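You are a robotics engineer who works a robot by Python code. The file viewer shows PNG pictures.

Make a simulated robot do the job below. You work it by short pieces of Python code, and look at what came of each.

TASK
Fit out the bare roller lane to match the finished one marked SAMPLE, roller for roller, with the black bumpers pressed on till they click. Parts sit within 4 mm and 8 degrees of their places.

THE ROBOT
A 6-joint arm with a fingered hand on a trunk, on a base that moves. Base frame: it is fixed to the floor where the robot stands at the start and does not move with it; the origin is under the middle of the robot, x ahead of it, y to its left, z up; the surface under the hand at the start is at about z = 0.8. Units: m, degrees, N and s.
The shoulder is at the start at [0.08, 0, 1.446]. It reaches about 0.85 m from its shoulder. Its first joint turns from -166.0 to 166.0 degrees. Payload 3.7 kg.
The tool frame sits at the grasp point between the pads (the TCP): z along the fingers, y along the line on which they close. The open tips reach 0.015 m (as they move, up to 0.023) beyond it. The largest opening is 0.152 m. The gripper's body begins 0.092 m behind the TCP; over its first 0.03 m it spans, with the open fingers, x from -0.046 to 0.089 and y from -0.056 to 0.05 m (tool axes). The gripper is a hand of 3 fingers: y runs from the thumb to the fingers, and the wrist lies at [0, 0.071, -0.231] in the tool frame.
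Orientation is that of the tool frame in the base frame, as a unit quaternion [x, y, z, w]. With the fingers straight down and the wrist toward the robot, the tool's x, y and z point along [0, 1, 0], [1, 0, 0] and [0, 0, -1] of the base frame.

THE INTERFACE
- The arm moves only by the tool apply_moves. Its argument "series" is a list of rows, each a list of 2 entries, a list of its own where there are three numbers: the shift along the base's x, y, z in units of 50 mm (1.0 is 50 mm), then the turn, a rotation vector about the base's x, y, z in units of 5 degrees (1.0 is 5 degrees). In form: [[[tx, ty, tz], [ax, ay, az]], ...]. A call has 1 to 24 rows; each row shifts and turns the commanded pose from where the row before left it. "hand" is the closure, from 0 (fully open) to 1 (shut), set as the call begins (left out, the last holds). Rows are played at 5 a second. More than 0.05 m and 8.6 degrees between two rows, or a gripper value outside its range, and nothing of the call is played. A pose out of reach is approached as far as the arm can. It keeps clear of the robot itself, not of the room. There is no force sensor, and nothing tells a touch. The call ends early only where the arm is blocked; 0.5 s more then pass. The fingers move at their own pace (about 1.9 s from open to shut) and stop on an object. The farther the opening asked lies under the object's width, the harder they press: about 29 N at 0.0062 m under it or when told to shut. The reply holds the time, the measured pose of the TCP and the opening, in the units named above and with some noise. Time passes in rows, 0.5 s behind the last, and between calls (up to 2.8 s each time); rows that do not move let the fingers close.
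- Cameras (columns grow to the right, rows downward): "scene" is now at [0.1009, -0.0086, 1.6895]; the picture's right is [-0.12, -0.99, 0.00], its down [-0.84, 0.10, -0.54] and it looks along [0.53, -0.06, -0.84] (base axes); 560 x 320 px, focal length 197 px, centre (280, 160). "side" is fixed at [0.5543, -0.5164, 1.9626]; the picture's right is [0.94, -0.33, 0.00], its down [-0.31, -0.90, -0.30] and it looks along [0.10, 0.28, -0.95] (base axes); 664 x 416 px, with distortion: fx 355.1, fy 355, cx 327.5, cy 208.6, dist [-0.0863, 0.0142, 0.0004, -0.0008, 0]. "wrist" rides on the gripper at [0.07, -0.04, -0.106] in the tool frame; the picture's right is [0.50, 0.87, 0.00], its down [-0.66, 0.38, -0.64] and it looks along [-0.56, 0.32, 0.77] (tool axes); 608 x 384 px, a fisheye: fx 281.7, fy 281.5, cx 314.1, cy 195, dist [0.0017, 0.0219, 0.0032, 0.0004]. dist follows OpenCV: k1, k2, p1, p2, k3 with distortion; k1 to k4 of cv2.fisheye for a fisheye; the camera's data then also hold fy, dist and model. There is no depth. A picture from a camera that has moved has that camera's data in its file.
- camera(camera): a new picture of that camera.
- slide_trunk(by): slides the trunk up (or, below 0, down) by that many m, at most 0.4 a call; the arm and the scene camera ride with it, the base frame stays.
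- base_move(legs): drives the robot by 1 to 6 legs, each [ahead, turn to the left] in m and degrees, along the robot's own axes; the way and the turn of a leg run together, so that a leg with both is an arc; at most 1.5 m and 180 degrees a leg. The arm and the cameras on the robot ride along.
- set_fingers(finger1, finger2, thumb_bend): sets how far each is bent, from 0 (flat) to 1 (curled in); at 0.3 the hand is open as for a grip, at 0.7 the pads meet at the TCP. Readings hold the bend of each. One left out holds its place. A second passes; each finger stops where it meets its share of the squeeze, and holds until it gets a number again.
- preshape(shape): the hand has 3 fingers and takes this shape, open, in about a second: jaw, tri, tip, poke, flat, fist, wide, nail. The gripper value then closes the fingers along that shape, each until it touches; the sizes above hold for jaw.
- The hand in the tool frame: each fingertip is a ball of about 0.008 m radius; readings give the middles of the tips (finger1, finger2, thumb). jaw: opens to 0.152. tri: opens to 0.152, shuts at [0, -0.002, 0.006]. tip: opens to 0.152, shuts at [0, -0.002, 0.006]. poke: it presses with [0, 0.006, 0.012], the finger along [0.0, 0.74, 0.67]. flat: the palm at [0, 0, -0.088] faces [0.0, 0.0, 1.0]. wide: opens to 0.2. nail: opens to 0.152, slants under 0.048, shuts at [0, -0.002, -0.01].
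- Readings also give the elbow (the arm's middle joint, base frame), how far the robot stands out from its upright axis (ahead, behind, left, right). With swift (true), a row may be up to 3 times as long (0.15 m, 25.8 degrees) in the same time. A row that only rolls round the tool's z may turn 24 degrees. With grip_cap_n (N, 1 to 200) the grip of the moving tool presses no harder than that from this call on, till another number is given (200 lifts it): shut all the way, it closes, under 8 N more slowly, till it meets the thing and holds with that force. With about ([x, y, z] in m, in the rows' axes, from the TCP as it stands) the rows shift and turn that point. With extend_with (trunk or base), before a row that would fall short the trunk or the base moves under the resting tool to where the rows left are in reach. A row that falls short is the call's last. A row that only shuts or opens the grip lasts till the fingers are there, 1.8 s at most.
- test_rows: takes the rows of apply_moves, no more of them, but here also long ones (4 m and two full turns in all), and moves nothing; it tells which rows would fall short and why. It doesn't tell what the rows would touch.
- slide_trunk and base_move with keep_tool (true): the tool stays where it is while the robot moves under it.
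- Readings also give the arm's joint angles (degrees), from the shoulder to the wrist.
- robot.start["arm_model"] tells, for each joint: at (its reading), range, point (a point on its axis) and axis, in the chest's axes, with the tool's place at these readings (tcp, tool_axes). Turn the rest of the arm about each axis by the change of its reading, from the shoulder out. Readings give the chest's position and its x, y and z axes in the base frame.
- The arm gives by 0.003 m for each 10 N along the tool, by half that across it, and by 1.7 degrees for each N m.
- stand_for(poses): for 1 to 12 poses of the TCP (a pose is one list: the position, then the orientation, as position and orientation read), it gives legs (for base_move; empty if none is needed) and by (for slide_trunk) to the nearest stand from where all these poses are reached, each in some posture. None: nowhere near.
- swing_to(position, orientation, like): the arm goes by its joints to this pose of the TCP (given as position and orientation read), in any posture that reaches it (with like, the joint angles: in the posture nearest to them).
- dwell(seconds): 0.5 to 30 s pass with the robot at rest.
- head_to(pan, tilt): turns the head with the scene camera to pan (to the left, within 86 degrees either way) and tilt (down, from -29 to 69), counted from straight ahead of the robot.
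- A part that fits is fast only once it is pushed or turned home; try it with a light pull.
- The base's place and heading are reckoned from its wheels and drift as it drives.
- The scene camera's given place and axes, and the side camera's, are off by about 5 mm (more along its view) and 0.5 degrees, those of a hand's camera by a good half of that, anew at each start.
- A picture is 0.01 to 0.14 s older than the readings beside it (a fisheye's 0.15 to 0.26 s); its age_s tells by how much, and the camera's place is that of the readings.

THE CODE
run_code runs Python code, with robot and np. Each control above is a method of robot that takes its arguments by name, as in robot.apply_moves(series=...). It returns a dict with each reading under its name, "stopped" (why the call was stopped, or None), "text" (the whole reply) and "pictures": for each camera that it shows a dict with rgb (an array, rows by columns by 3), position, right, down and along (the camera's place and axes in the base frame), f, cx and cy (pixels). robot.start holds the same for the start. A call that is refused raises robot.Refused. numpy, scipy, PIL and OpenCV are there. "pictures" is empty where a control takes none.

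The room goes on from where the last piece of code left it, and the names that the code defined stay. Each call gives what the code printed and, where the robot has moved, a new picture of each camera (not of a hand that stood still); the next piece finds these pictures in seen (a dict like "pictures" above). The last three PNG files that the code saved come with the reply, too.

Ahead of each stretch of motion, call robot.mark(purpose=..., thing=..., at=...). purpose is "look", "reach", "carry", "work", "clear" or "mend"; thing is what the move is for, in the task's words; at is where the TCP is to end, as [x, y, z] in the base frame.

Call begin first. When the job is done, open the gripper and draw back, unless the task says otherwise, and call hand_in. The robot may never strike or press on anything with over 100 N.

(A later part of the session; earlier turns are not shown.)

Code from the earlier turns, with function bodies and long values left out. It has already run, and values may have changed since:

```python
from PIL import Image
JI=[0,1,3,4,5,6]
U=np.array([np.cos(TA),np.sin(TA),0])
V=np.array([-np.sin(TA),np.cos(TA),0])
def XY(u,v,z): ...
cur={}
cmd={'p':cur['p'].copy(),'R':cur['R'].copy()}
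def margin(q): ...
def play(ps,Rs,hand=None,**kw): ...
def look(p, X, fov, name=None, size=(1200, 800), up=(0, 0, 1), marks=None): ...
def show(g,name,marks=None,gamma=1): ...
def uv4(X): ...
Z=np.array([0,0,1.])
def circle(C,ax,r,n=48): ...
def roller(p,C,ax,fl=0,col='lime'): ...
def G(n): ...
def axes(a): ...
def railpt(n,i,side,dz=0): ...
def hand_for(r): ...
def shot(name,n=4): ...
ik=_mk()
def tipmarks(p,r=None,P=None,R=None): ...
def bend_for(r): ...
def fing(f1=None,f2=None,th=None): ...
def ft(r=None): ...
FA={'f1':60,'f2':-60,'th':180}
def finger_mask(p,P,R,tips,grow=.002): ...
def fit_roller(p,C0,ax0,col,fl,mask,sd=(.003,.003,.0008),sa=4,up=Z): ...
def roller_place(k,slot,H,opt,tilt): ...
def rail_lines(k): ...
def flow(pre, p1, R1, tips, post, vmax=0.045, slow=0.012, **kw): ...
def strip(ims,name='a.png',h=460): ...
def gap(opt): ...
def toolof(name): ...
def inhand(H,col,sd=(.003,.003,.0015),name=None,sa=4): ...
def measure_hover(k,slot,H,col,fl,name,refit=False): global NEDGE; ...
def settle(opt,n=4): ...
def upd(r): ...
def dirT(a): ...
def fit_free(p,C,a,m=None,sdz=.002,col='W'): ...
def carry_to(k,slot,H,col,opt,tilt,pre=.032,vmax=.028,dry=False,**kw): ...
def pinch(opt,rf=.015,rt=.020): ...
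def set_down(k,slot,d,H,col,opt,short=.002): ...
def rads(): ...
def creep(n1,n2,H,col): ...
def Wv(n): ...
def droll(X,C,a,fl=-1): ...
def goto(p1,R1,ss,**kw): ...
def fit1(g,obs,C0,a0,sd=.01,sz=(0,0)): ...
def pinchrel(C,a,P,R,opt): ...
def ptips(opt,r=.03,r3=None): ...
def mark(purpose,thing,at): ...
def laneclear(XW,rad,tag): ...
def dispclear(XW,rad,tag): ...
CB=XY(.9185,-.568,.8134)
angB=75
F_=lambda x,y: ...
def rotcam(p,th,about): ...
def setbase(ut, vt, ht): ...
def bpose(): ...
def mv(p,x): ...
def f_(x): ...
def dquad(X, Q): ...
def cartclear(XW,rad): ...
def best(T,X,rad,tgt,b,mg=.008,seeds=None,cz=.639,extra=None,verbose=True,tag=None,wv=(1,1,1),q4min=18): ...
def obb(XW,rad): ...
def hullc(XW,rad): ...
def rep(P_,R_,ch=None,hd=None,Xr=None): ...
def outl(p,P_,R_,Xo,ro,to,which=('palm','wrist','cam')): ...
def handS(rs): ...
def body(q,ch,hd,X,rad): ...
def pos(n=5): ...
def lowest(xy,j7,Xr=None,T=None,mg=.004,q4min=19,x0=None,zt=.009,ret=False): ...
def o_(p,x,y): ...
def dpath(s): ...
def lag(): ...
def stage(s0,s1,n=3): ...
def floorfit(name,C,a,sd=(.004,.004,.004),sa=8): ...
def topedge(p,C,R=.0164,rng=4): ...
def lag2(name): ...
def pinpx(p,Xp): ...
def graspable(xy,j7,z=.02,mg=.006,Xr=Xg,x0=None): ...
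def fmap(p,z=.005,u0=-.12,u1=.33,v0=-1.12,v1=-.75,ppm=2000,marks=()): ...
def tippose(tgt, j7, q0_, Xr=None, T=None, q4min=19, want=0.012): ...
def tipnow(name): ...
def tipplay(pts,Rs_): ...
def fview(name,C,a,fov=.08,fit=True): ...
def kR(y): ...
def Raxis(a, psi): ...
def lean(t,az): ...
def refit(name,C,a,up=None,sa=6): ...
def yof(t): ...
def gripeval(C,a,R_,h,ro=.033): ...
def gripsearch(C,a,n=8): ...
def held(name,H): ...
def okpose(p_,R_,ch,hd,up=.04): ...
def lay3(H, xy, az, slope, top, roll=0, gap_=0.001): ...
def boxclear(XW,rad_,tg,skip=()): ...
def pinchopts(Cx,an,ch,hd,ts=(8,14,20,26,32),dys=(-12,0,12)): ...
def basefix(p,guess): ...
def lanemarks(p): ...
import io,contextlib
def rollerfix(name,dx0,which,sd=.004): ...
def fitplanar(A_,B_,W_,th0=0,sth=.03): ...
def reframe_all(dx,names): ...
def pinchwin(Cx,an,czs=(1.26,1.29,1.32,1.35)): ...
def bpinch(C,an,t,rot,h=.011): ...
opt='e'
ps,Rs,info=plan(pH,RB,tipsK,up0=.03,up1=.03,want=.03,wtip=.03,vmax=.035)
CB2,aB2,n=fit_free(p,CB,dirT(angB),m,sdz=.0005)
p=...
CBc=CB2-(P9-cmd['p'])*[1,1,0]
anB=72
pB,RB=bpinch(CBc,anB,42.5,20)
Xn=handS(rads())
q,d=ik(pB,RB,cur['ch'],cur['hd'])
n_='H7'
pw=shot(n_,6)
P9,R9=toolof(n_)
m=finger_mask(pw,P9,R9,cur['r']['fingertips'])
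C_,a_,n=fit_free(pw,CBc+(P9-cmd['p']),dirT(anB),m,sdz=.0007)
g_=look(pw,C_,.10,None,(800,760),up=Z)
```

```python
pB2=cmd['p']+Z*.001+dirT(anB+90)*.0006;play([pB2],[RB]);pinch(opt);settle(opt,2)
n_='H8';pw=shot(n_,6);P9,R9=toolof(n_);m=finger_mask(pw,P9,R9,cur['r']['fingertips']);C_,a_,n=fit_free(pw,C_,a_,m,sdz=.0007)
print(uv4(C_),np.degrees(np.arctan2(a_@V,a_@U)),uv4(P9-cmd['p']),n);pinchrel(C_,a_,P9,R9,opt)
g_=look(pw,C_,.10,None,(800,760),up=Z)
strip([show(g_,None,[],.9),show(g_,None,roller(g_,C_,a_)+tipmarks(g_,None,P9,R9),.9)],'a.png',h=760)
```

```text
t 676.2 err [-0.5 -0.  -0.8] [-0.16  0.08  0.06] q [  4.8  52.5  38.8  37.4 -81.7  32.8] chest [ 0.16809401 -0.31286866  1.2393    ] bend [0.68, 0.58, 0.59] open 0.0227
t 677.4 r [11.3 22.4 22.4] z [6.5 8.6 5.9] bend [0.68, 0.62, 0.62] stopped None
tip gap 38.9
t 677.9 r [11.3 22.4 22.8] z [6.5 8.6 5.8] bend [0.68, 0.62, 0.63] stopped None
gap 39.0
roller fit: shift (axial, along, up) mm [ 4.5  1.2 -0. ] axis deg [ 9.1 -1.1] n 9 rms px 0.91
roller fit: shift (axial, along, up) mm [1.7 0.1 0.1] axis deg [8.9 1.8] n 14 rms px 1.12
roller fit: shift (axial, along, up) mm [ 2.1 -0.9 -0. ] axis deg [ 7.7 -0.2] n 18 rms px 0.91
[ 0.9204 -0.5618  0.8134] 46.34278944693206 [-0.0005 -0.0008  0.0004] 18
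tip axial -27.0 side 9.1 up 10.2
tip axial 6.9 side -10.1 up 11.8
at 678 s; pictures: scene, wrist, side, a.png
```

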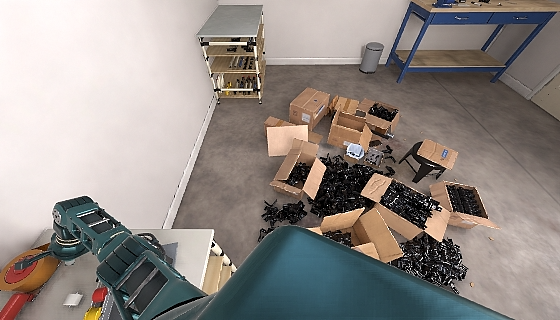

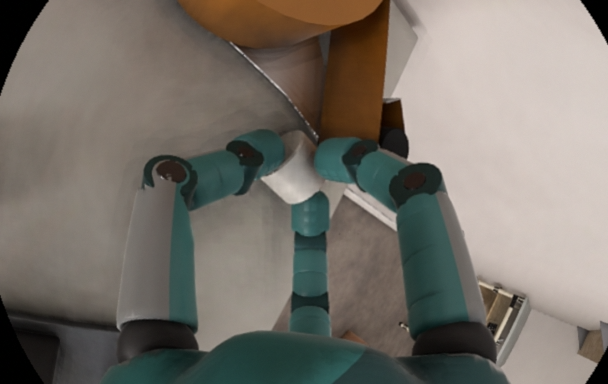

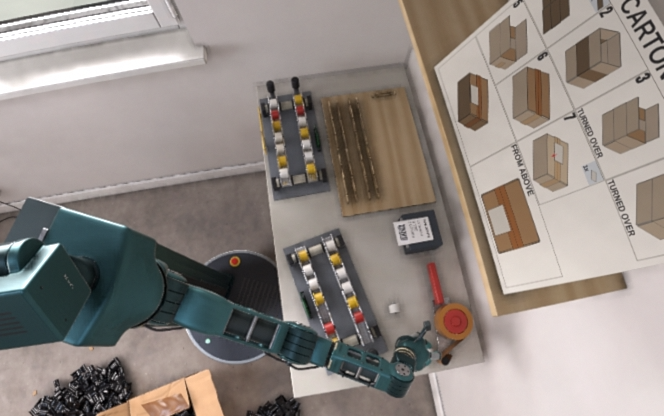

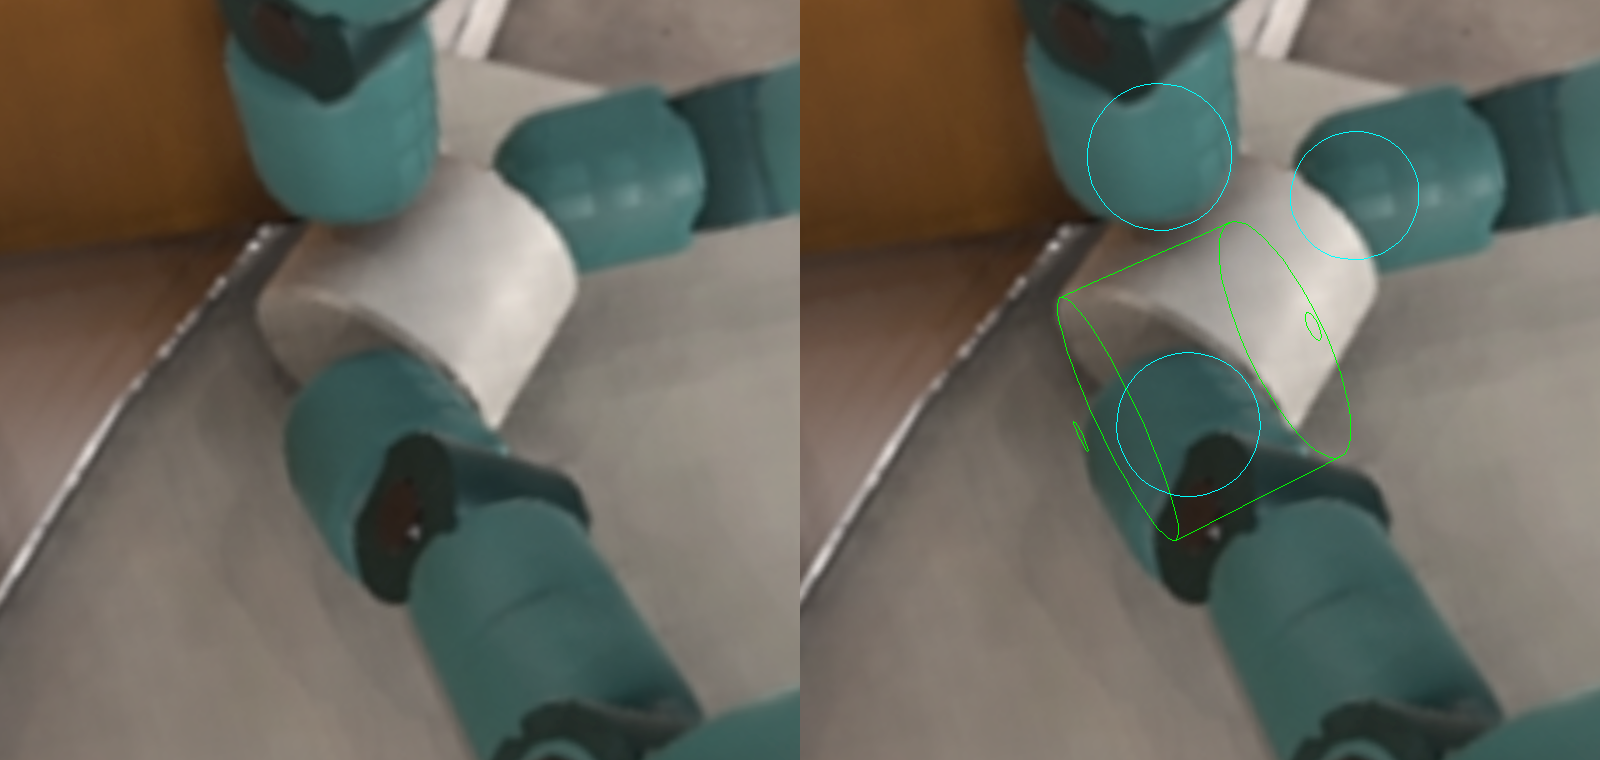

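```python
hw=.01175;Rr_=.0164
ob=[((-hw,Rr_),440,155),((-hw,Rr_),495,172),((-hw,Rr_),545,222),((-hw,Rr_),575,272),('side',560,320),('side',510,402),('side',290,268),('side',325,232),((hw,Rr_),258,318),((hw,Rr_),292,288),((hw,Rr_),345,296),((hw,Rr_),400,330),((hw,Rr_),455,378),((hw,Rr_),275,365)]
C1_,a1_=fit1(g_,ob,XY(.919,-.571,.8134),dirT(72),sd=.003);pinchrel(C1_,a1_,P9,R9,opt)
C2_,a2_,n=fit_free(pw,C1_*[1,1,0]+Z*.8134,a1_*[1,1,0]/np.linalg.norm(a1_[:2]),m,sdz=.0007);print(uv4(C2_),np.degrees(np.arctan2(a2_@V,a2_@U)),n);pinchrel(C2_,a2_,P9,R9,opt)
f1p=P9+R9@np.array(cur['r']['fingertips'][0]);print('f1 to tread',(droll(f1p[None],C2_,a2_,0)-.008)*1e3)
strip([show(g_,None,roller(g_,C1_,a1_),.9),show(g_,None,roller(g_,C2_,a2_)+tipmarks(g_,None,P9,R9),.9)],'a.png',h=760)
```

```text
C [ 0.921  -0.571   0.8152] el 0.6 az 77.6 rms 1.31
tip axial -18.8 side -8.8 up 8.6
tip axial 20.2 side -7.6 up 9.9
roller fit: shift (axial, along, up) mm [-0.8  0.9  0.2] axis deg [1.9 0.3] n 23 rms px 0.31
roller fit: shift (axial, along, up) mm [ 0.  -0.   0.1] axis deg [0.1 0.5] n 23 rms px 0.31
roller fit: shift (axial, along, up) mm [ 0.  -0.   0.1] axis deg [-0.1  0.5] n 23 rms px 0.3
[ 0.9217 -0.5719  0.8139] 75.6846252736705 23
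tip axial -18.5 side -9.1 up 9.8
tip axial 20.5 side -9.2 up 11.4
f1 to tread [3.00635]
at 678 s; pictures: a.png
```

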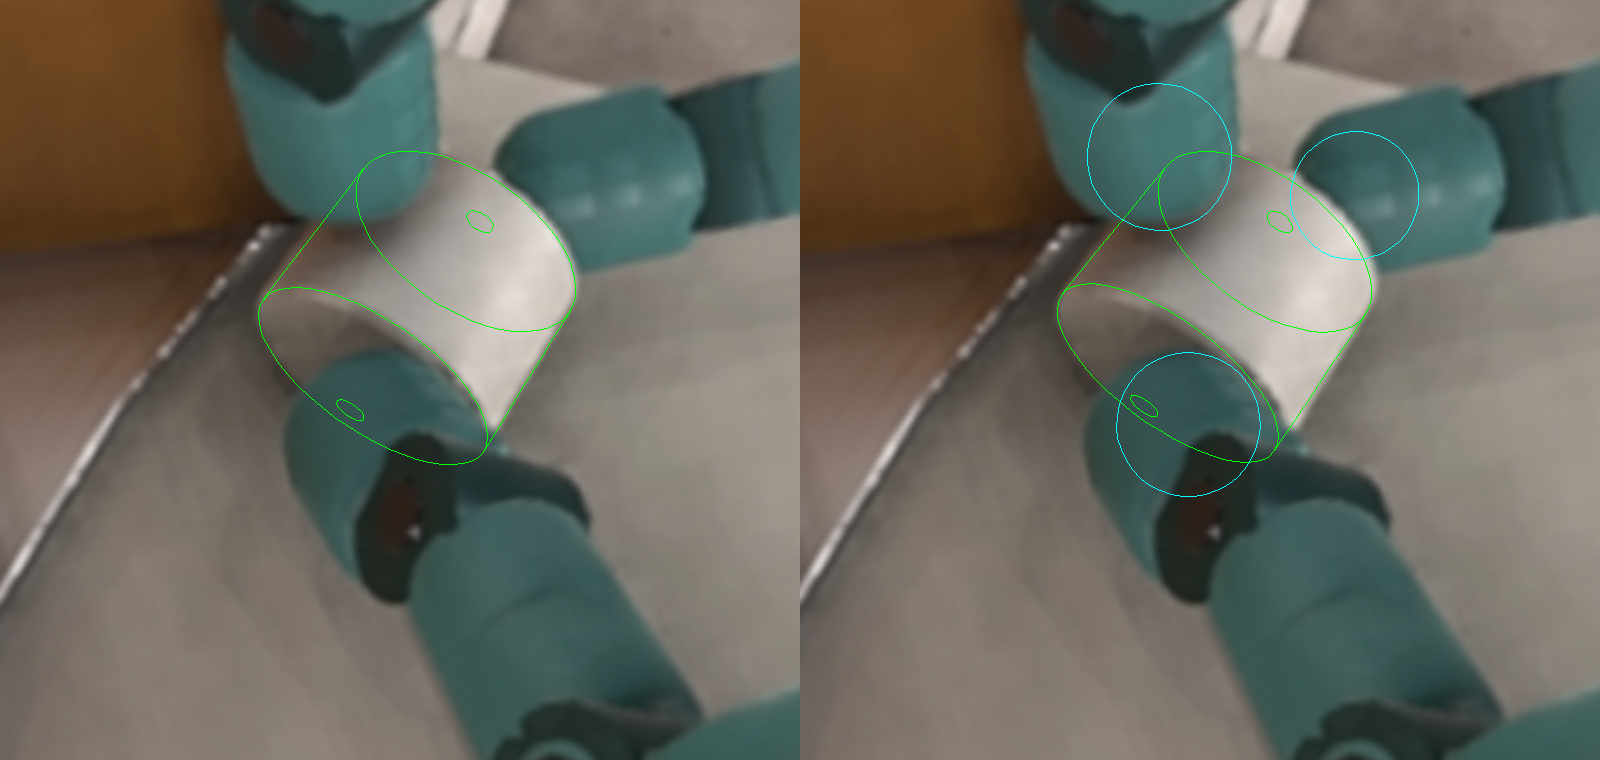

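```python
print('now in hand',(R9.T@(C2_-P9)*1e3).round(1))
fing(None,bend_for(.0295),bend_for(.0295));settle(opt,1)
n_='H9';shot('x',1);pw=shot(n_,8);P9,R9=toolof(n_);m=finger_mask(pw,P9,R9,cur['r']['fingertips']);C3_,a3_,n=fit_free(pw,C2_,a2_,m,sdz=.0004)
print(uv4(C3_),np.degrees(np.arctan2(a3_@V,a3_@U)),uv4(P9-cmd['p']),n);pinchrel(C3_,a3_,P9,R9,opt);print('in hand',(R9.T@(C3_-P9)*1e3).round(1))
g_=look(pw,C3_,.10,None,(800,760),up=Z)
strip([show(g_,None,[],.9),show(g_,None,roller(g_,C3_,a3_)+tipmarks(g_,None,P9,R9),.9)],'a.png',h=760)
```

```text
now in hand [-10.5  -5.5  21.2]
t 678.9 r [11.3 30.4 32. ] z [6.5 6.9 5.6] bend [0.68, 0.58, 0.57] stopped None
t 679.4 r [11.3 30.3 31.3] z [6.5 5.9 5.6] bend [0.68, 0.58, 0.57] stopped None
gap 53.1
roller fit: shift (axial, along, up) mm [ 0.4 -0.9  0.3] axis deg [-0.5  3.8] n 41 rms px 0.36
roller fit: shift (axial, along, up) mm [ 0.1 -0.1  0.2] axis deg [0.1 3.2] n 41 rms px 0.31
roller fit: shift (axial, along, up) mm [ 0.1 -0.   0.2] axis deg [-0.   2.9] n 40 rms px 0.27
[ 0.9209 -0.5711  0.8146] 76.1342330263137 [-0.0005 -0.0009  0.0004] 40
tip axial -25.2 side -14.0 up 7.7
tip axial 27.8 side -10.3 up 8.2
in hand [-10.3  -6.2  19.9]
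at 679 s; pictures: scene, wrist, side, a.png
```

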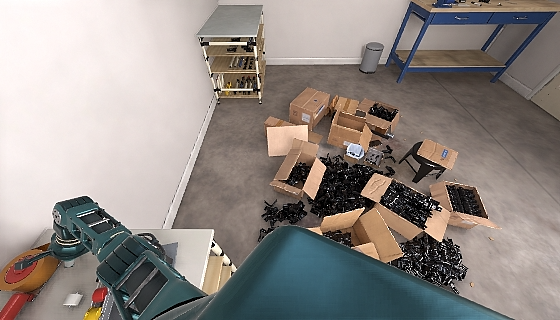

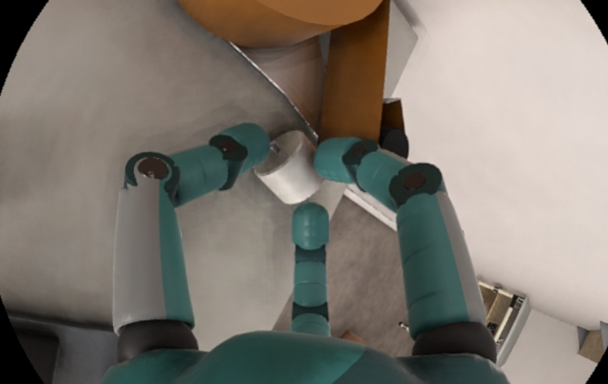

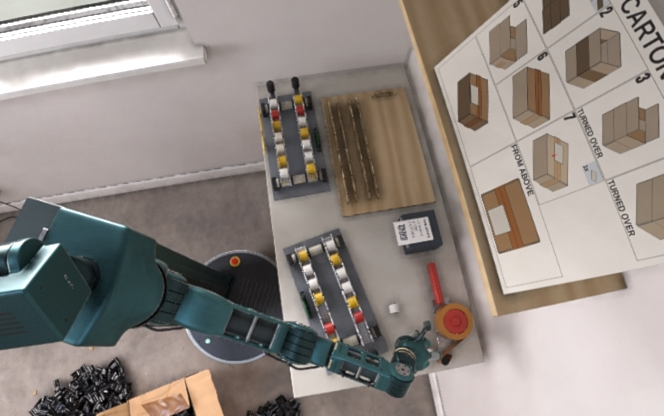

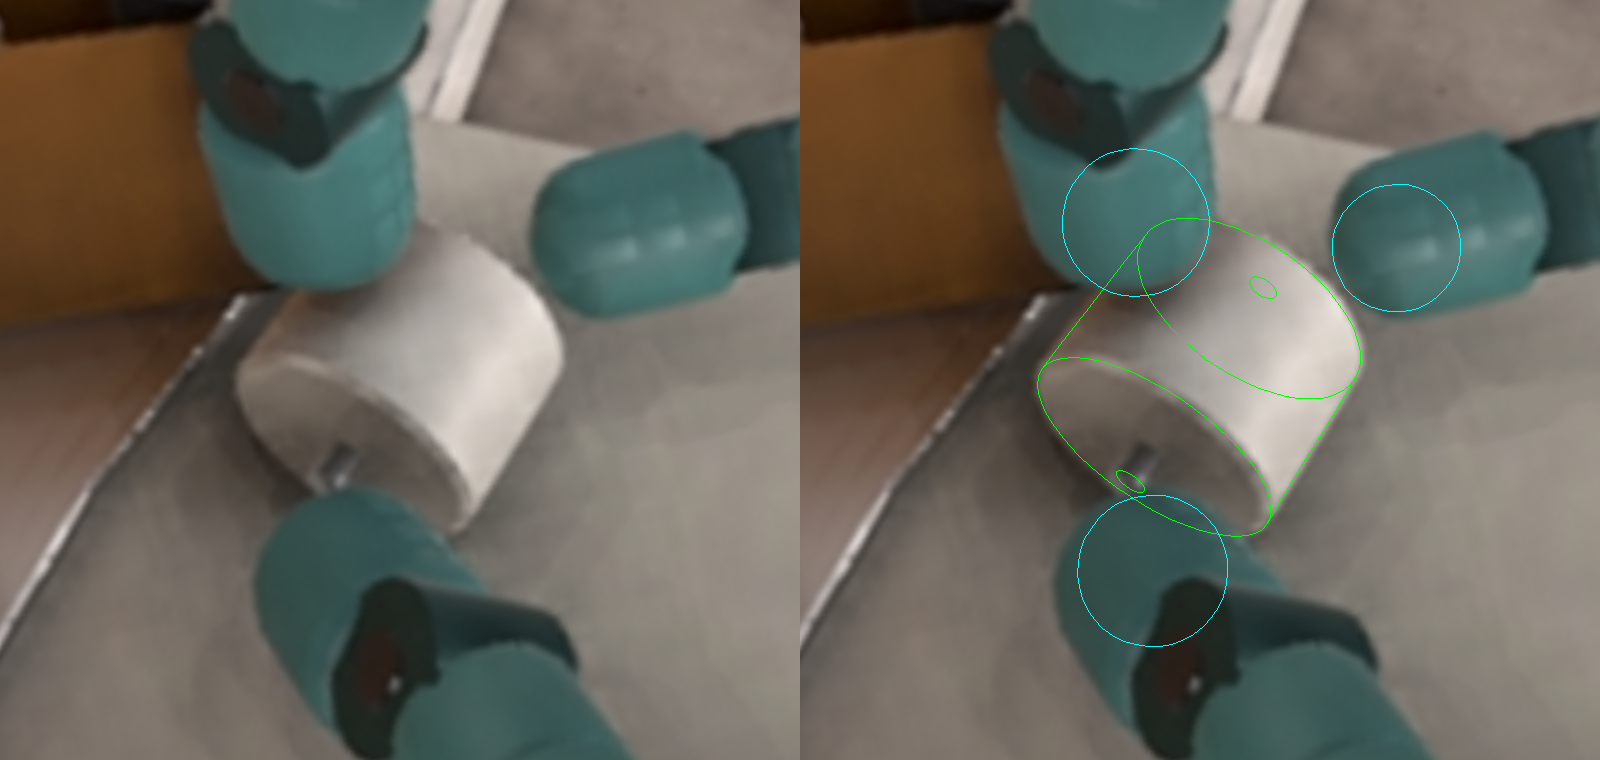

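```python
Ct=cmd['p']+cmd['R']@np.array([-.0104,-.006,.0205]);RB=bpinch(CBc,75,42.5,20)[1];pB=Ct-RB@np.array([-.0112,-.0065,.0182]);q,d=ik(pB,RB,cur['ch'],cur['hd']);Xn=handS(rads());print(uv4(pB-cmd['p']),d,dispclear(pB+Xn[0]@RB.T,Xn[1],Xn[2]))
mark('mend','white roller by the tape dispenser',pB)
goto(pB,RB,[.5,1,1]);pinch(opt);settle(opt,2)
n_='H10';pw=shot(n_,8);P9,R9=toolof(n_);m=finger_mask(pw,P9,R9,cur['r']['fingertips']);C4_,a4_,n=fit_free(pw,P9+R9@np.array([-.0112,-.0065,.0185]),dirT(75),m,sdz=.0005)
print(uv4(C4_),np.degrees(np.arctan2(a4_@V,a4_@U)),uv4(P9-cmd['p']),n);pinchrel(C4_,a4_,P9,R9,opt);print('in hand',(R9.T@(C4_-P9)*1e3).round(1))
g_=look(pw,C4_,.10,None,(800,760),up=Z)
strip([show(g_,None,[],.9),show(g_,None,roller(g_,C4_,a4_)+tipmarks(g_,None,P9,R9),.9)],'a.png',h=760)
```

```text
[ 0.0021 -0.0009 -0.0011] 0.6002236791094316 (11.4, 'f1', 'disp')
t 680.3 err [-1.3  0.5 -0.4] [-0.23  0.07 -0.26] q [  5.2  55.4  32.3  38.  -80.7  28.1] chest [ 0.16819401 -0.31286881  1.2393    ] bend [0.68, 0.58, 0.58] open 0.0232
t 681.6 r [11.3 20.6 22.9] z [6.5 8.2 6.5] bend [0.68, 0.63, 0.62] stopped None
tip gap 38.3
t 682.6 r [11.3 22.2 20.8] z [6.5 8.2 5.9] bend [0.68, 0.62, 0.63] stopped None
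gap 37.4
roller fit: shift (axial, along, up) mm [-1.3  2.8 -0. ] axis deg [-3.4 -0.9] n 19 rms px 0.5
roller fit: shift (axial, along, up) mm [0.4 1.3 0.1] axis deg [9.2 2.6] n 25 rms px 0.72
roller fit: shift (axial, along, up) mm [0.4 0.  0.1] axis deg [0.9 0.3] n 24 rms px 0.76
[ 0.9241 -0.5722  0.8132] 68.3968083417507 [-0.0017 -0.0001 -0.0006] 24
tip axial -20.0 side -7.2 up 9.0
tip axial 16.9 side -12.9 up 10.7
in hand [-8.7 -4.6 21.2]
at 683 s; pictures: scene, wrist, side, a.png
```

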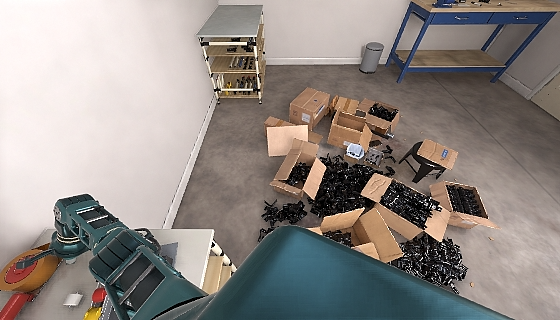

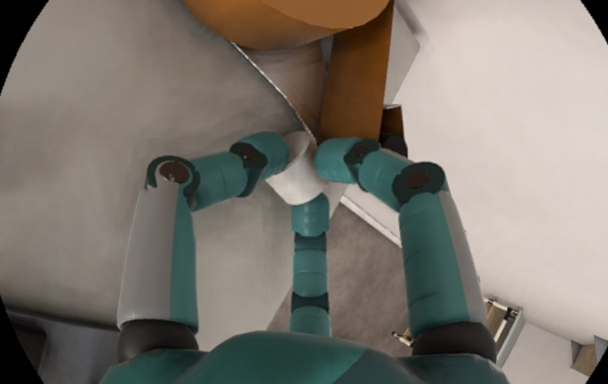

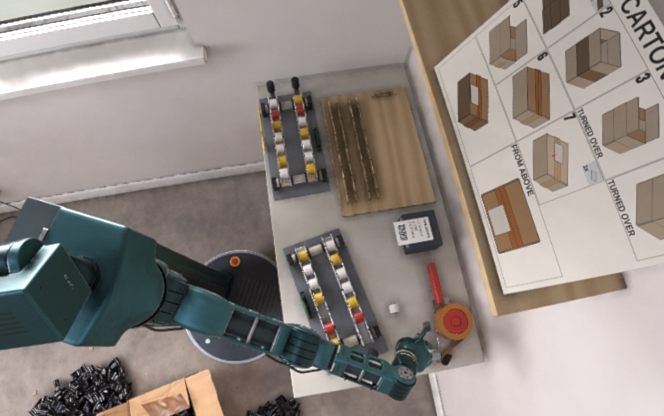

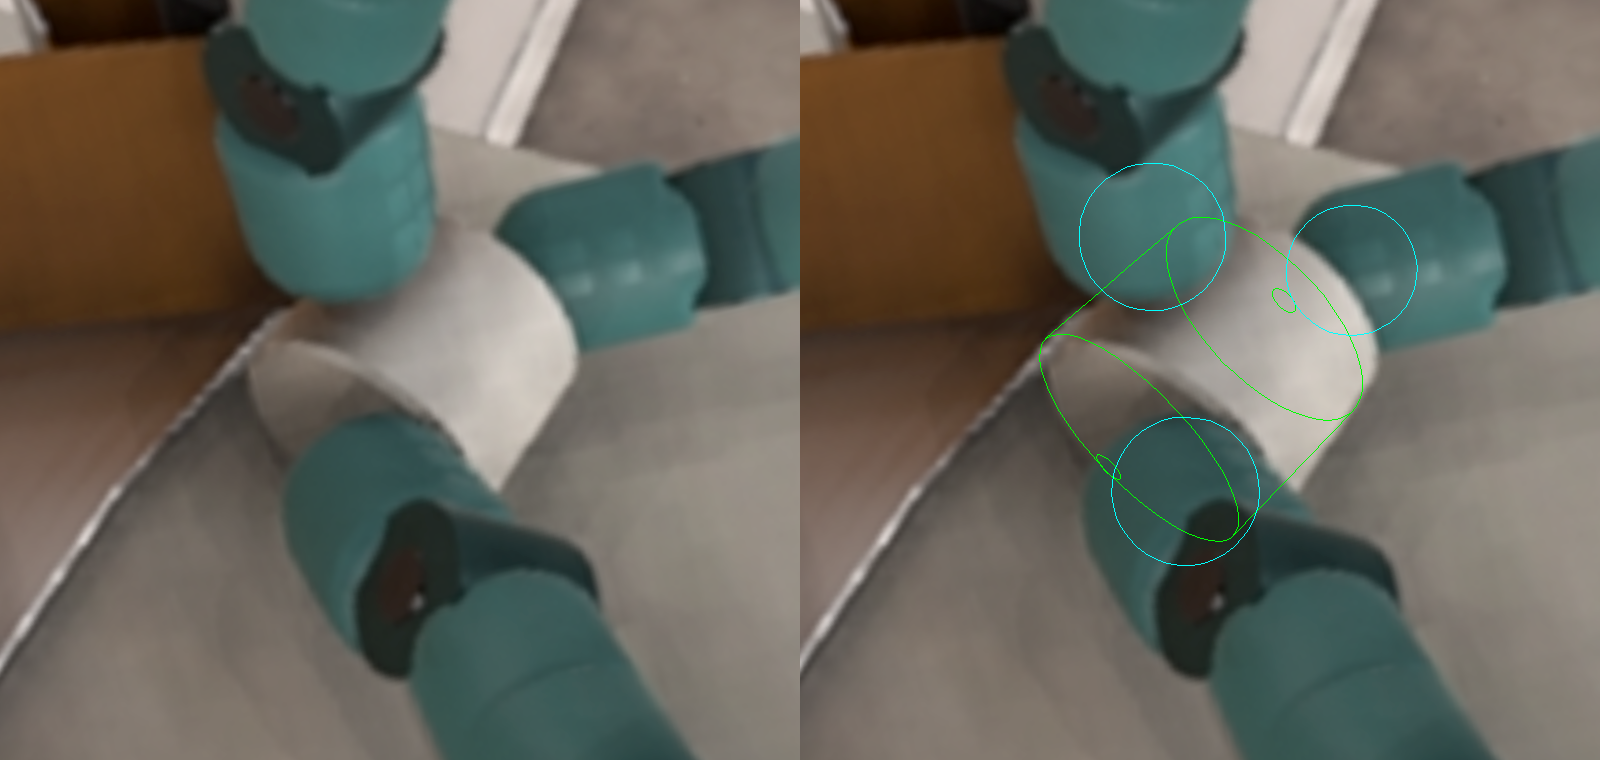

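```python
ob=[((-hw,Rr_),445,219),((-hw,Rr_),497,236),((-hw,Rr_),545,285),((-hw,Rr_),576,345),('side',560,395),('side',515,466),('side',275,330),((hw,Rr_),250,370),((hw,Rr_),285,343),((hw,Rr_),340,352),((hw,Rr_),400,389),((hw,Rr_),455,440),((hw,Rr_),275,445)]
C5_,a5_=fit1(g_,ob,C4_,dirT(76),sd=.003);pinchrel(C5_,a5_,P9,R9,opt);print('in hand',(R9.T@(C5_-P9)*1e3).round(1),(R9.T@a5_).round(3))
def toolview(name,H=None):
    p=Wv(name);P_,R_=toolof(name);g=look(p,P_+R_@np.array([-.009,-.005,.015]),.07,None,(520,520),up=-R_[:,2]);return show(g,None,[] if H is None else roller(g,P_+R_@H[0],R_@H[1],0),.9)
HB=(R9.T@(C5_-P9),R9.T@a5_)
ims=[toolview('H8'),toolview('H10'),toolview('H10',HB)]+[toolview(n) for n in('W178','W179','W180')]
Image.fromarray(np.vstack([np.hstack([np.array(i) for i in ims[:3]]),np.hstack([np.array(i) for i in ims[3:]])])).save('a.png')
```

```text
C [ 0.9223 -0.5715  0.8159] el 3.0 az 78.8 rms 0.69
tip axial -18.4 side -8.7 up 7.3
tip axial 19.1 side -7.7 up 7.0
in hand [-8.3 -4.5 17.9] [ 0.482 -0.872 -0.086]
at 683 s; pictures: a.png
```

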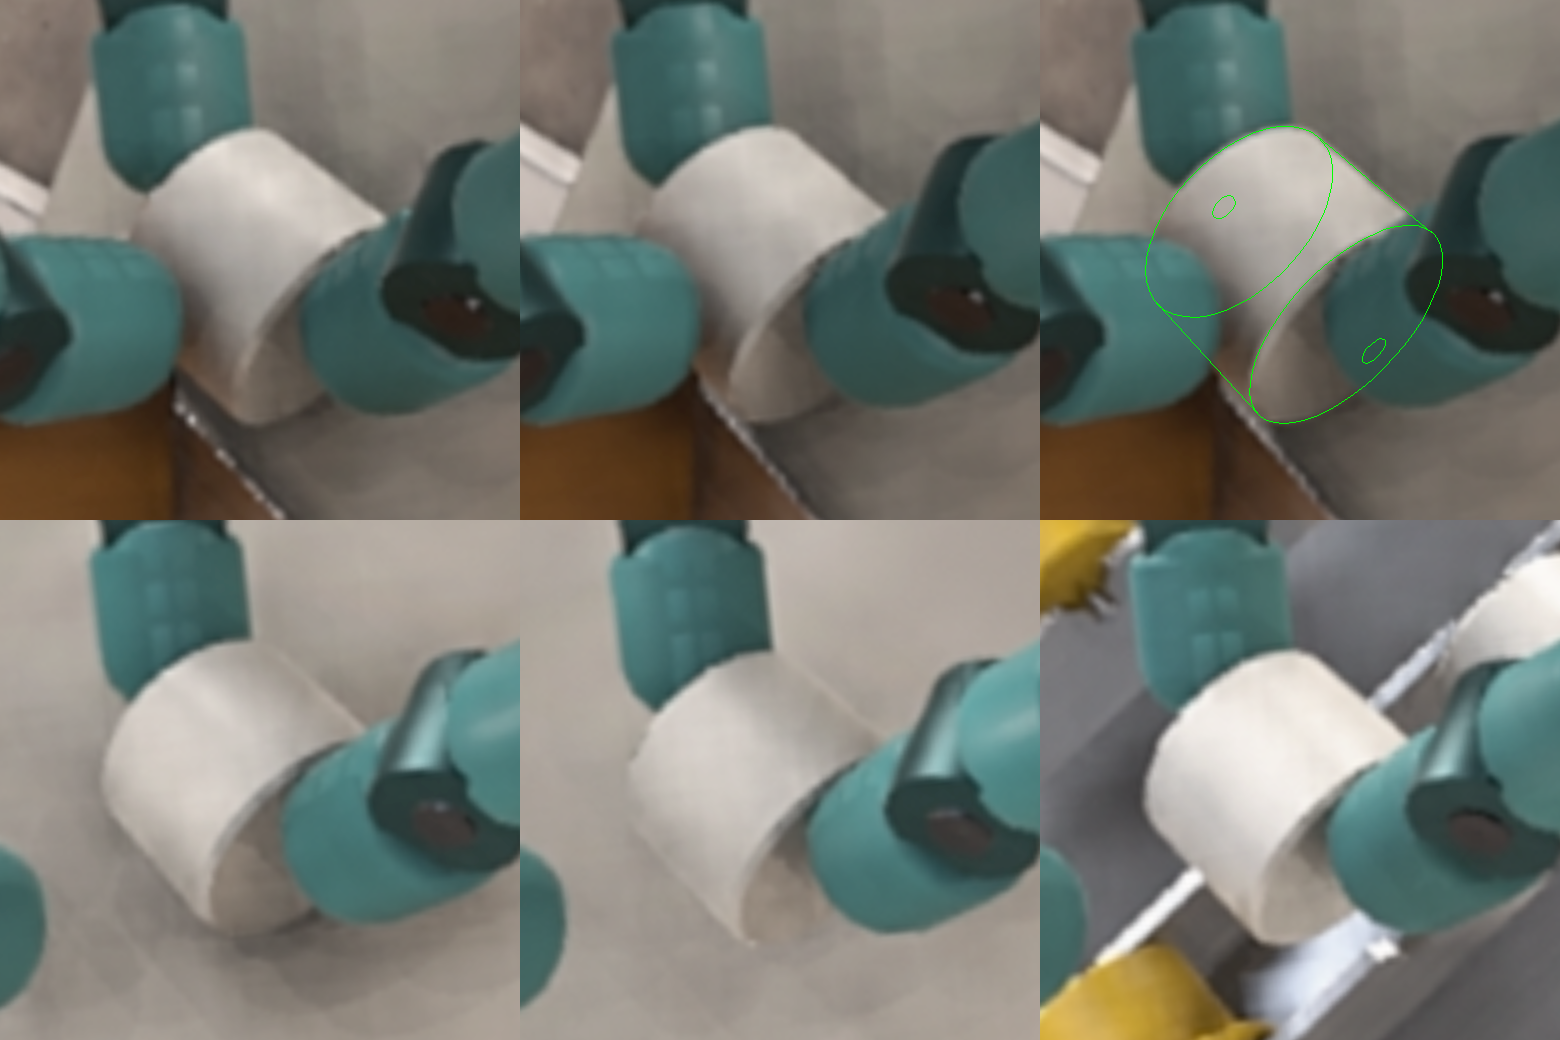

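```python
HB=(np.array([-.0084,-.0046,.0185]),HB[1]);pF,RF=roller_place(1,1,HB,opt,34);mark('mend','white roller, to far slot 1',pF)
p0_=cmd['p'].copy();w_=dirT(160);play([p0_+Z*.022*s_+w_*.010*s_**1.5 for s_ in(.04,.16,.42,.72,.93,1)],[cmd['R']]*6);ft();print(gap(opt))
shot('x',1);shot('H11',6);print('creep px',creep('H10','H11',HB,'W'))
HB1,n,im=inhand(HB,'W',name='H11',sd=(.0015,.0015,.001),sa=3);print((HB1[0]*1e3).round(1),HB1[1].round(3),n)
strip([toolview('H10'),toolview('H11'),toolview('H11',HB1)],'a.png',h=520)
R3=.0113;carry_to(1,1,HB,'W',opt,34,pre=.01,wtip=.022,vmax=.022,dry=True)
```

```text
t 684.0 err [-2.2 -0.4 -0.3] [-0.23  0.07 -0.26] q [  5.4  51.   46.4  37.5 -88.6  34. ] chest [ 0.16819401 -0.31286881  1.2393    ] bend [0.68, 0.62, 0.63] open 0.0141
t 684.0 r [11.3 22.2 20.8] z [6.5 8.2 5.9] bend [0.68, 0.62, 0.63] stopped None
37.43006812710872
creep px [-0.542  0.892]
roller fit: shift (axial, along, up) mm [1.7 0.1 0.2] axis deg [2.2 0.3] n 21 rms px 0.82
roller fit: shift (axial, along, up) mm [ 1.7 -0.1  0.3] axis deg [ 0.4 -0.4] n 22 rms px 0.72
[-6.5 -7.3 17.9] [ 0.512 -0.857 -0.055] 22
{'arm': 0.032, 'tip': 0.029, 'margin': 2.8, 'zmax': 0.957, 'q': [-16.0, 30.0, 114.0, -1.0, -112.0, 122.0]}
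[ 0.9149 -0.568   0.8461] tilt 42 axis 3 [  5.  51.  48.  38. -90.  35.]
[ 0.9125 -0.5668  0.8621] tilt 42 axis 3 [  5.  51.  53.  37. -93.  39.]
[ 0.8993 -0.5591  0.873 ] tilt 40 axis 3 [  3.  48.  63.  35. -96.  51.]
[ 0.8851 -0.5503  0.8781] tilt 38 axis 2 [  1.  44.  72.  31. -97.  62.]
[ 0.8726 -0.5415  0.8846] tilt 39 axis 1 [ -1.  41.  80.  28. -97.  71.]
[ 0.8615 -0.5326  0.8939] tilt 40 axis 2 [ -4.  38.  87.  23. -96.  80.]
[ 0.8507 -0.5232  0.9059] tilt 41 axis 4 [ -6.  36.  93.  19. -95.  88.]
[ 0.8384 -0.5133  0.9188] tilt 42 axis 6 [ -8.  34.  99.  15. -95.  96.]
[ 0.8237 -0.5036  0.9294] tilt 42 axis 7 [-11.  33. 104.  11. -96. 103.]
[ 0.806  -0.4946  0.9357] tilt 41 axis 8 [-12.  32. 108.   7. -98. 109.]
[ 0.7861 -0.4869  0.9371] tilt 39 axis 7 [ -14.   31.  111.    4. -102.  114.]
[ 0.7654 -0.4803  0.9347] tilt 37 axis 5 [ -15.   31.  113.    2. -106.  117.]
[ 0.7449 -0.4747  0.9293] tilt 36 axis 3 [ -15.   31.  114.    0. -110.  120.]
[ 0.7298 -0.4709  0.9206] tilt 34 axis 0 [ -16.   30.  114.   -1. -112.  122.]
[ 0.7275 -0.4704  0.9108] tilt 34 axis 0 [ -16.   29.  114.   -1. -111.  122.]
[ 0.7275 -0.4704  0.9046] tilt 34 axis 0 [ -16.   28.  114.   -1. -110.  122.]
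at 684 s; pictures: scene, wrist, side, a.png
```

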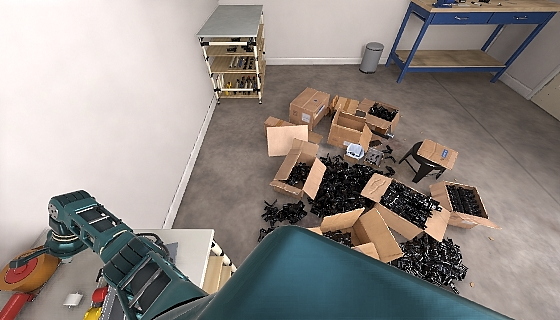

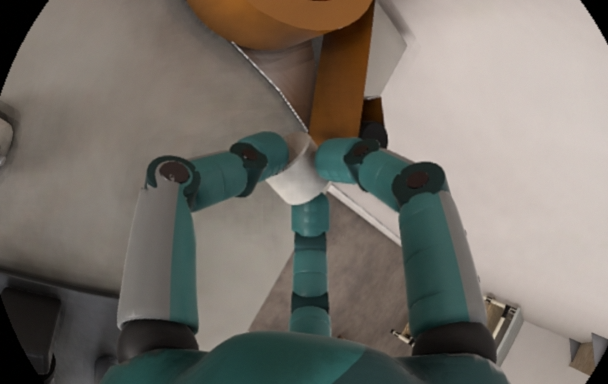

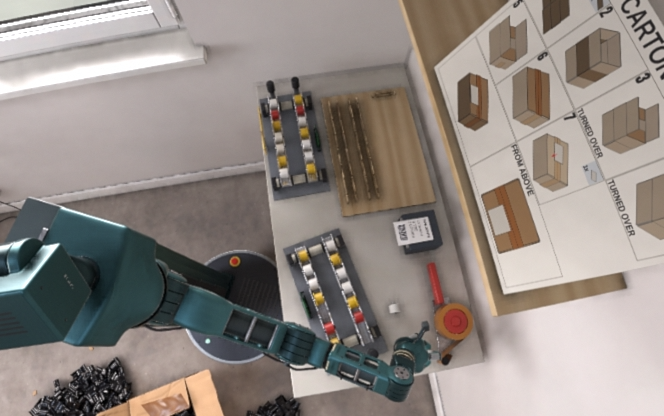

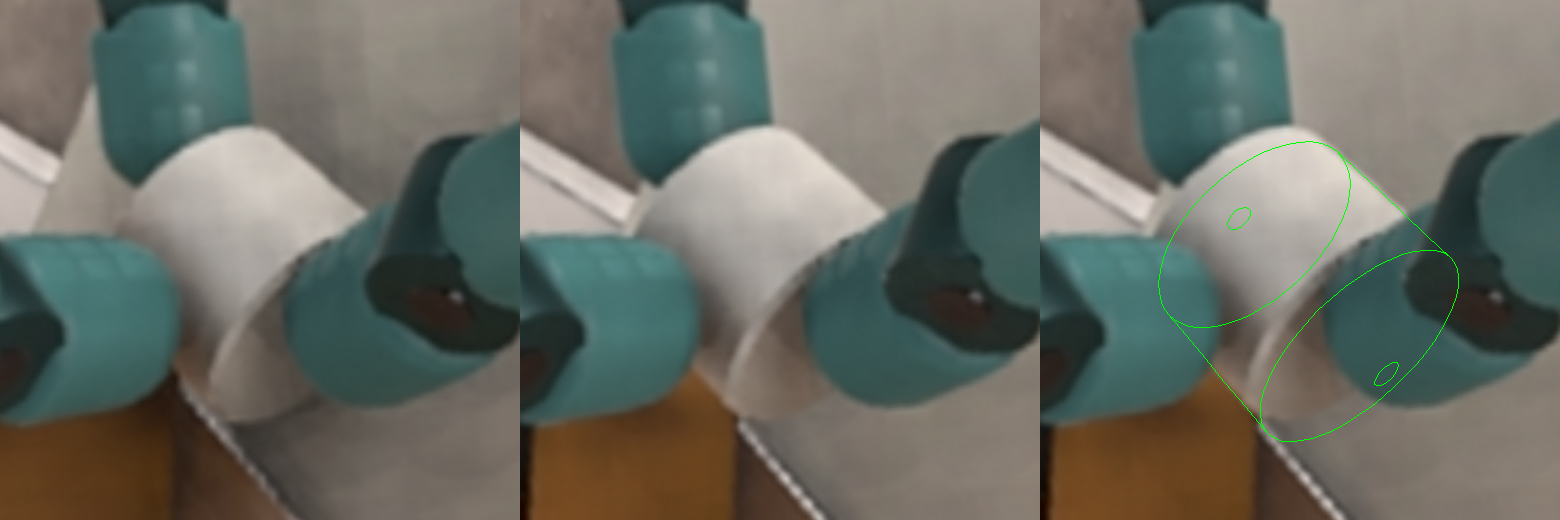

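```python
pF,RF=roller_place(1,1,HB,opt,34);ps,Rs=flow(.01,pF+Z*.028,RF,ptips(opt,.022)+[HB[0]+np.array([0,0,.011])],.012,up0=.03,up1=.03,vmax=.022,wtip=.022)
Xn=handS(rads());cl=[(boxclear(a_+Xn[0]@b_.T,Xn[1],Xn[2],('tape',))[0],dispclear(a_+Xn[0]@b_.T,Xn[1],Xn[2])[0],laneclear(a_+Xn[0]@b_.T,Xn[1],Xn[2])[0],margin(ik(a_,b_,cur['ch'],cur['hd'])[0])) for a_,b_ in zip(ps,Rs)];print(np.min(cl,0))
assert np.min(cl,0)[:3].min()>6
mark('mend','white roller, to far slot 1',pF);play(ps+ps[-1:],Rs+Rs[-1:]);ft();print(gap(opt));shot('x',1)
d,H2,im=measure_hover(1,1,HB,'W',0,'H12');strip([im,toolview('H12',HB)],'a.png',h=600)
```

```text
{'arm': 0.032, 'tip': 0.029, 'margin': 2.8, 'zmax': 0.957, 'q': [-16.0, 30.0, 114.0, -1.0, -112.0, 122.0]}
[ 8.6        23.4        28.7         2.97857891]
t 687.6 err [-1.4 -0.1 -0.5] [-0.3   0.07 -0.03] q [ -15.6   27.7  113.9   -1.  -109.4  121.8] chest [ 0.16809401 -0.31286866  1.2393    ] bend [0.68, 0.62, 0.63] open 0.014
t 687.6 r [11.3 22.2 20.8] z [6.5 8.2 5.9] bend [0.68, 0.62, 0.63] stopped None
37.43006812710872
roller fit: shift (axial, along, up) mm [-0.6 -0.   0.2] axis deg [1.3 0.2] n 27 rms px 0.23
rail in view: dn -0.6 (score 68) ds -1.8 (score 33) n 118
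to go: along 0.0 across 0.7 down 27.6; axis yaw 0.0 tilt 0.3
at 688 s; pictures: scene, wrist, side, a.png
```

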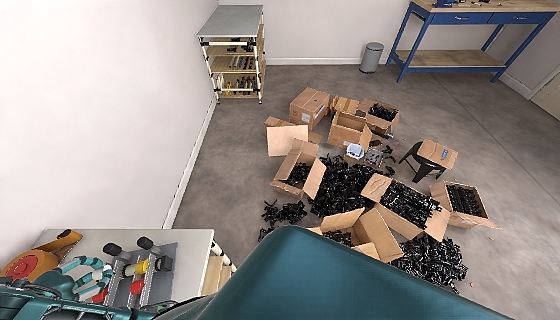

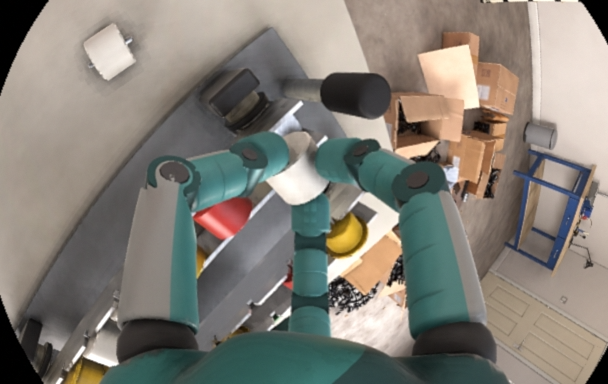

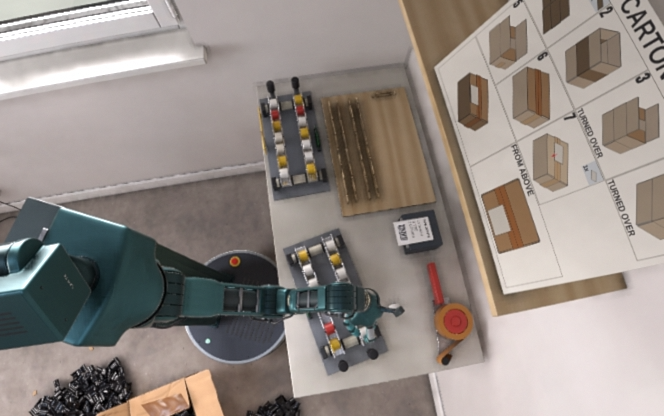

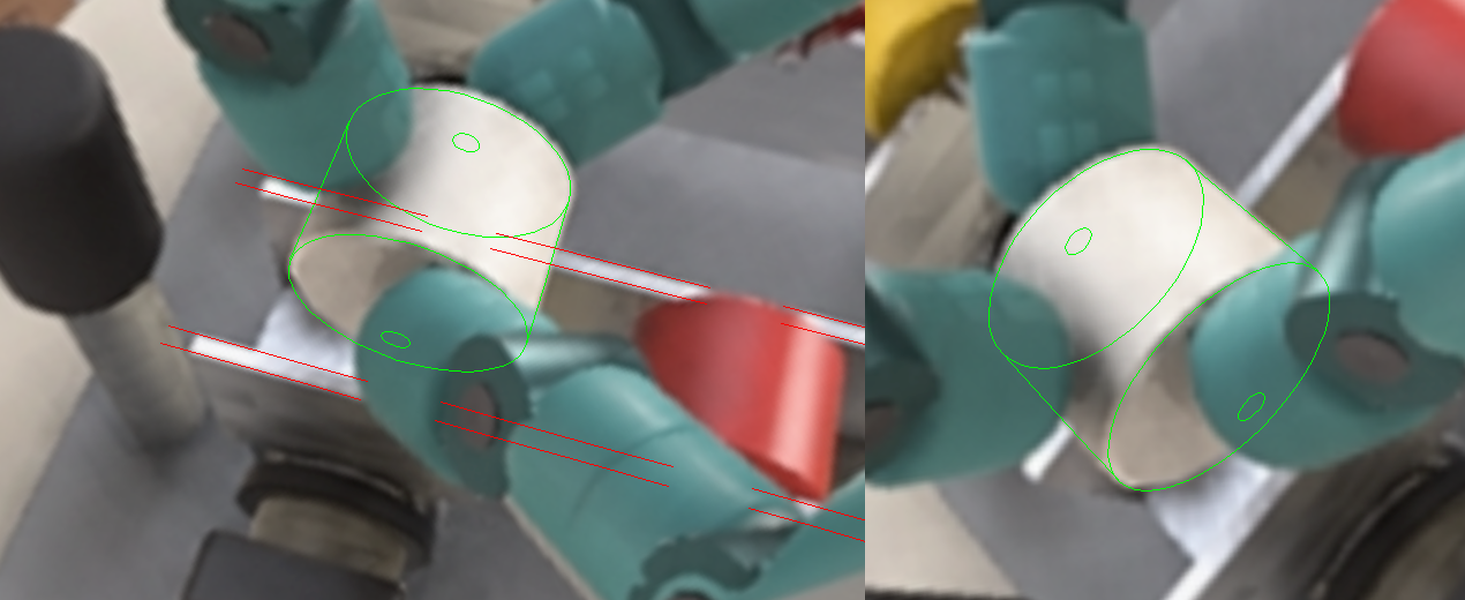

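```python
A_,N_=axes(G('qF')[3]);Am,Bm,_=rollerfix('H12',[0,0,0],[(1,2)],sd=.002);print('red: along %.1f across %.1f'%((Bm[0]-Am[0])@A_*1e3,(Bm[0]-Am[0])@N_*1e3))
p=Wv('H12');P9,R9=toolof('H12');m=finger_mask(p,P9,R9,cur['r']['fingertips']);C_,a_=P9+R9@HB[0],R9@HB[1]
for it in range(2): C_,a_,e=fit_roller(p,C_,a_,'W',0,m,sd=(.001,.001,.0007),sa=2)
HB2=(R9.T@(C_-P9),R9.T@a_);print((HB2[0]*1e3).round(1),HB2[1].round(3));pinchrel(C_,a_,P9,R9,opt);lag2('H12')
d,H2,im=measure_hover(1,1,HB2,'W',0,'H13')
g_=look(p,railpt('qF',-2,0,0),.11,None,(900,650),up=Z);show(g_,'a.png',rail_lines(1)+roller(g_,Bm[0],N_,0),.9)
```

```text
1 2 R off [ 1.3 -1.   0. ] 37
red: along -1.3 across 1.1
roller fit: shift (axial, along, up) mm [-0.6 -0.   0.2] axis deg [1.3 0.2] n 27 rms px 0.23
roller fit: shift (axial, along, up) mm [0.  0.  0.1] axis deg [0.3 0.2] n 27 rms px 0.22
[-8.5 -4.  18.3] [ 0.505 -0.859 -0.076]
tip axial -17.9 side -7.3 up 8.9
tip axial 19.5 side -7.3 up 8.2
by joints [-1.8 -0.9 -1.9] by camera pose [-1.  -1.9 -0.8] turn 0.47
roller fit: shift (axial, along, up) mm [-0.  -0.   0.1] axis deg [0.1 0.3] n 27 rms px 0.24
rail in view: dn -0.6 (score 67) ds -1.8 (score 33) n 118
to go: along -0.0 across 1.2 down 27.9; axis yaw -1.5 tilt 0.7
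at 688 s; pictures: a.png
```

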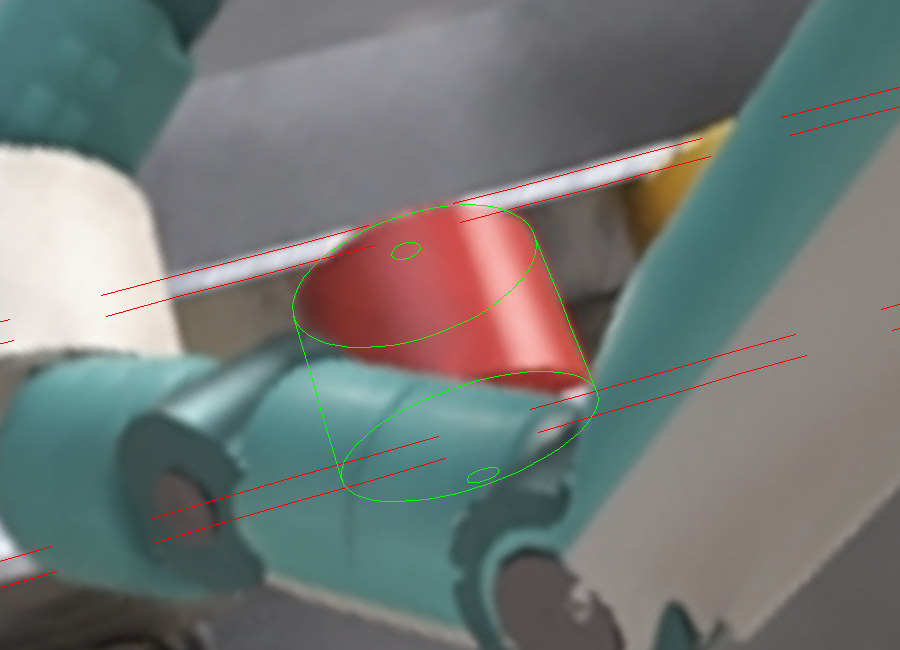

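```python
ok_,im=set_down(1,1,d,H2,'W',opt,.0075);im.save('a.png');print(ok_)
```

```text
t 689.5 err [-2.2 -0.1 -1.1] [-0.23  0.18 -0.03] q [ -15.5   25.7  112.2   -0.4 -106.1  120.9] chest [ 0.16759401 -0.31286794  1.2393    ] bend [0.68, 0.63, 0.63] open 0.0164
t 689.5 r [12.6 21.1 24.7] z [6.9 7.6 6.7] bend [0.68, 0.63, 0.63] stopped None
roller fit: shift (axial, along, up) mm [ 0.   0.1 -0. ] axis deg [-1.  -0.1] n 15 rms px 0.12
stands -1.0 above aim
t 690.7 r [12.6 31.4 33.1] z [6.9 6.9 6.7] bend [0.68, 0.58, 0.58] stopped None
True
at 691 s; pictures: scene, wrist, side, a.png
```

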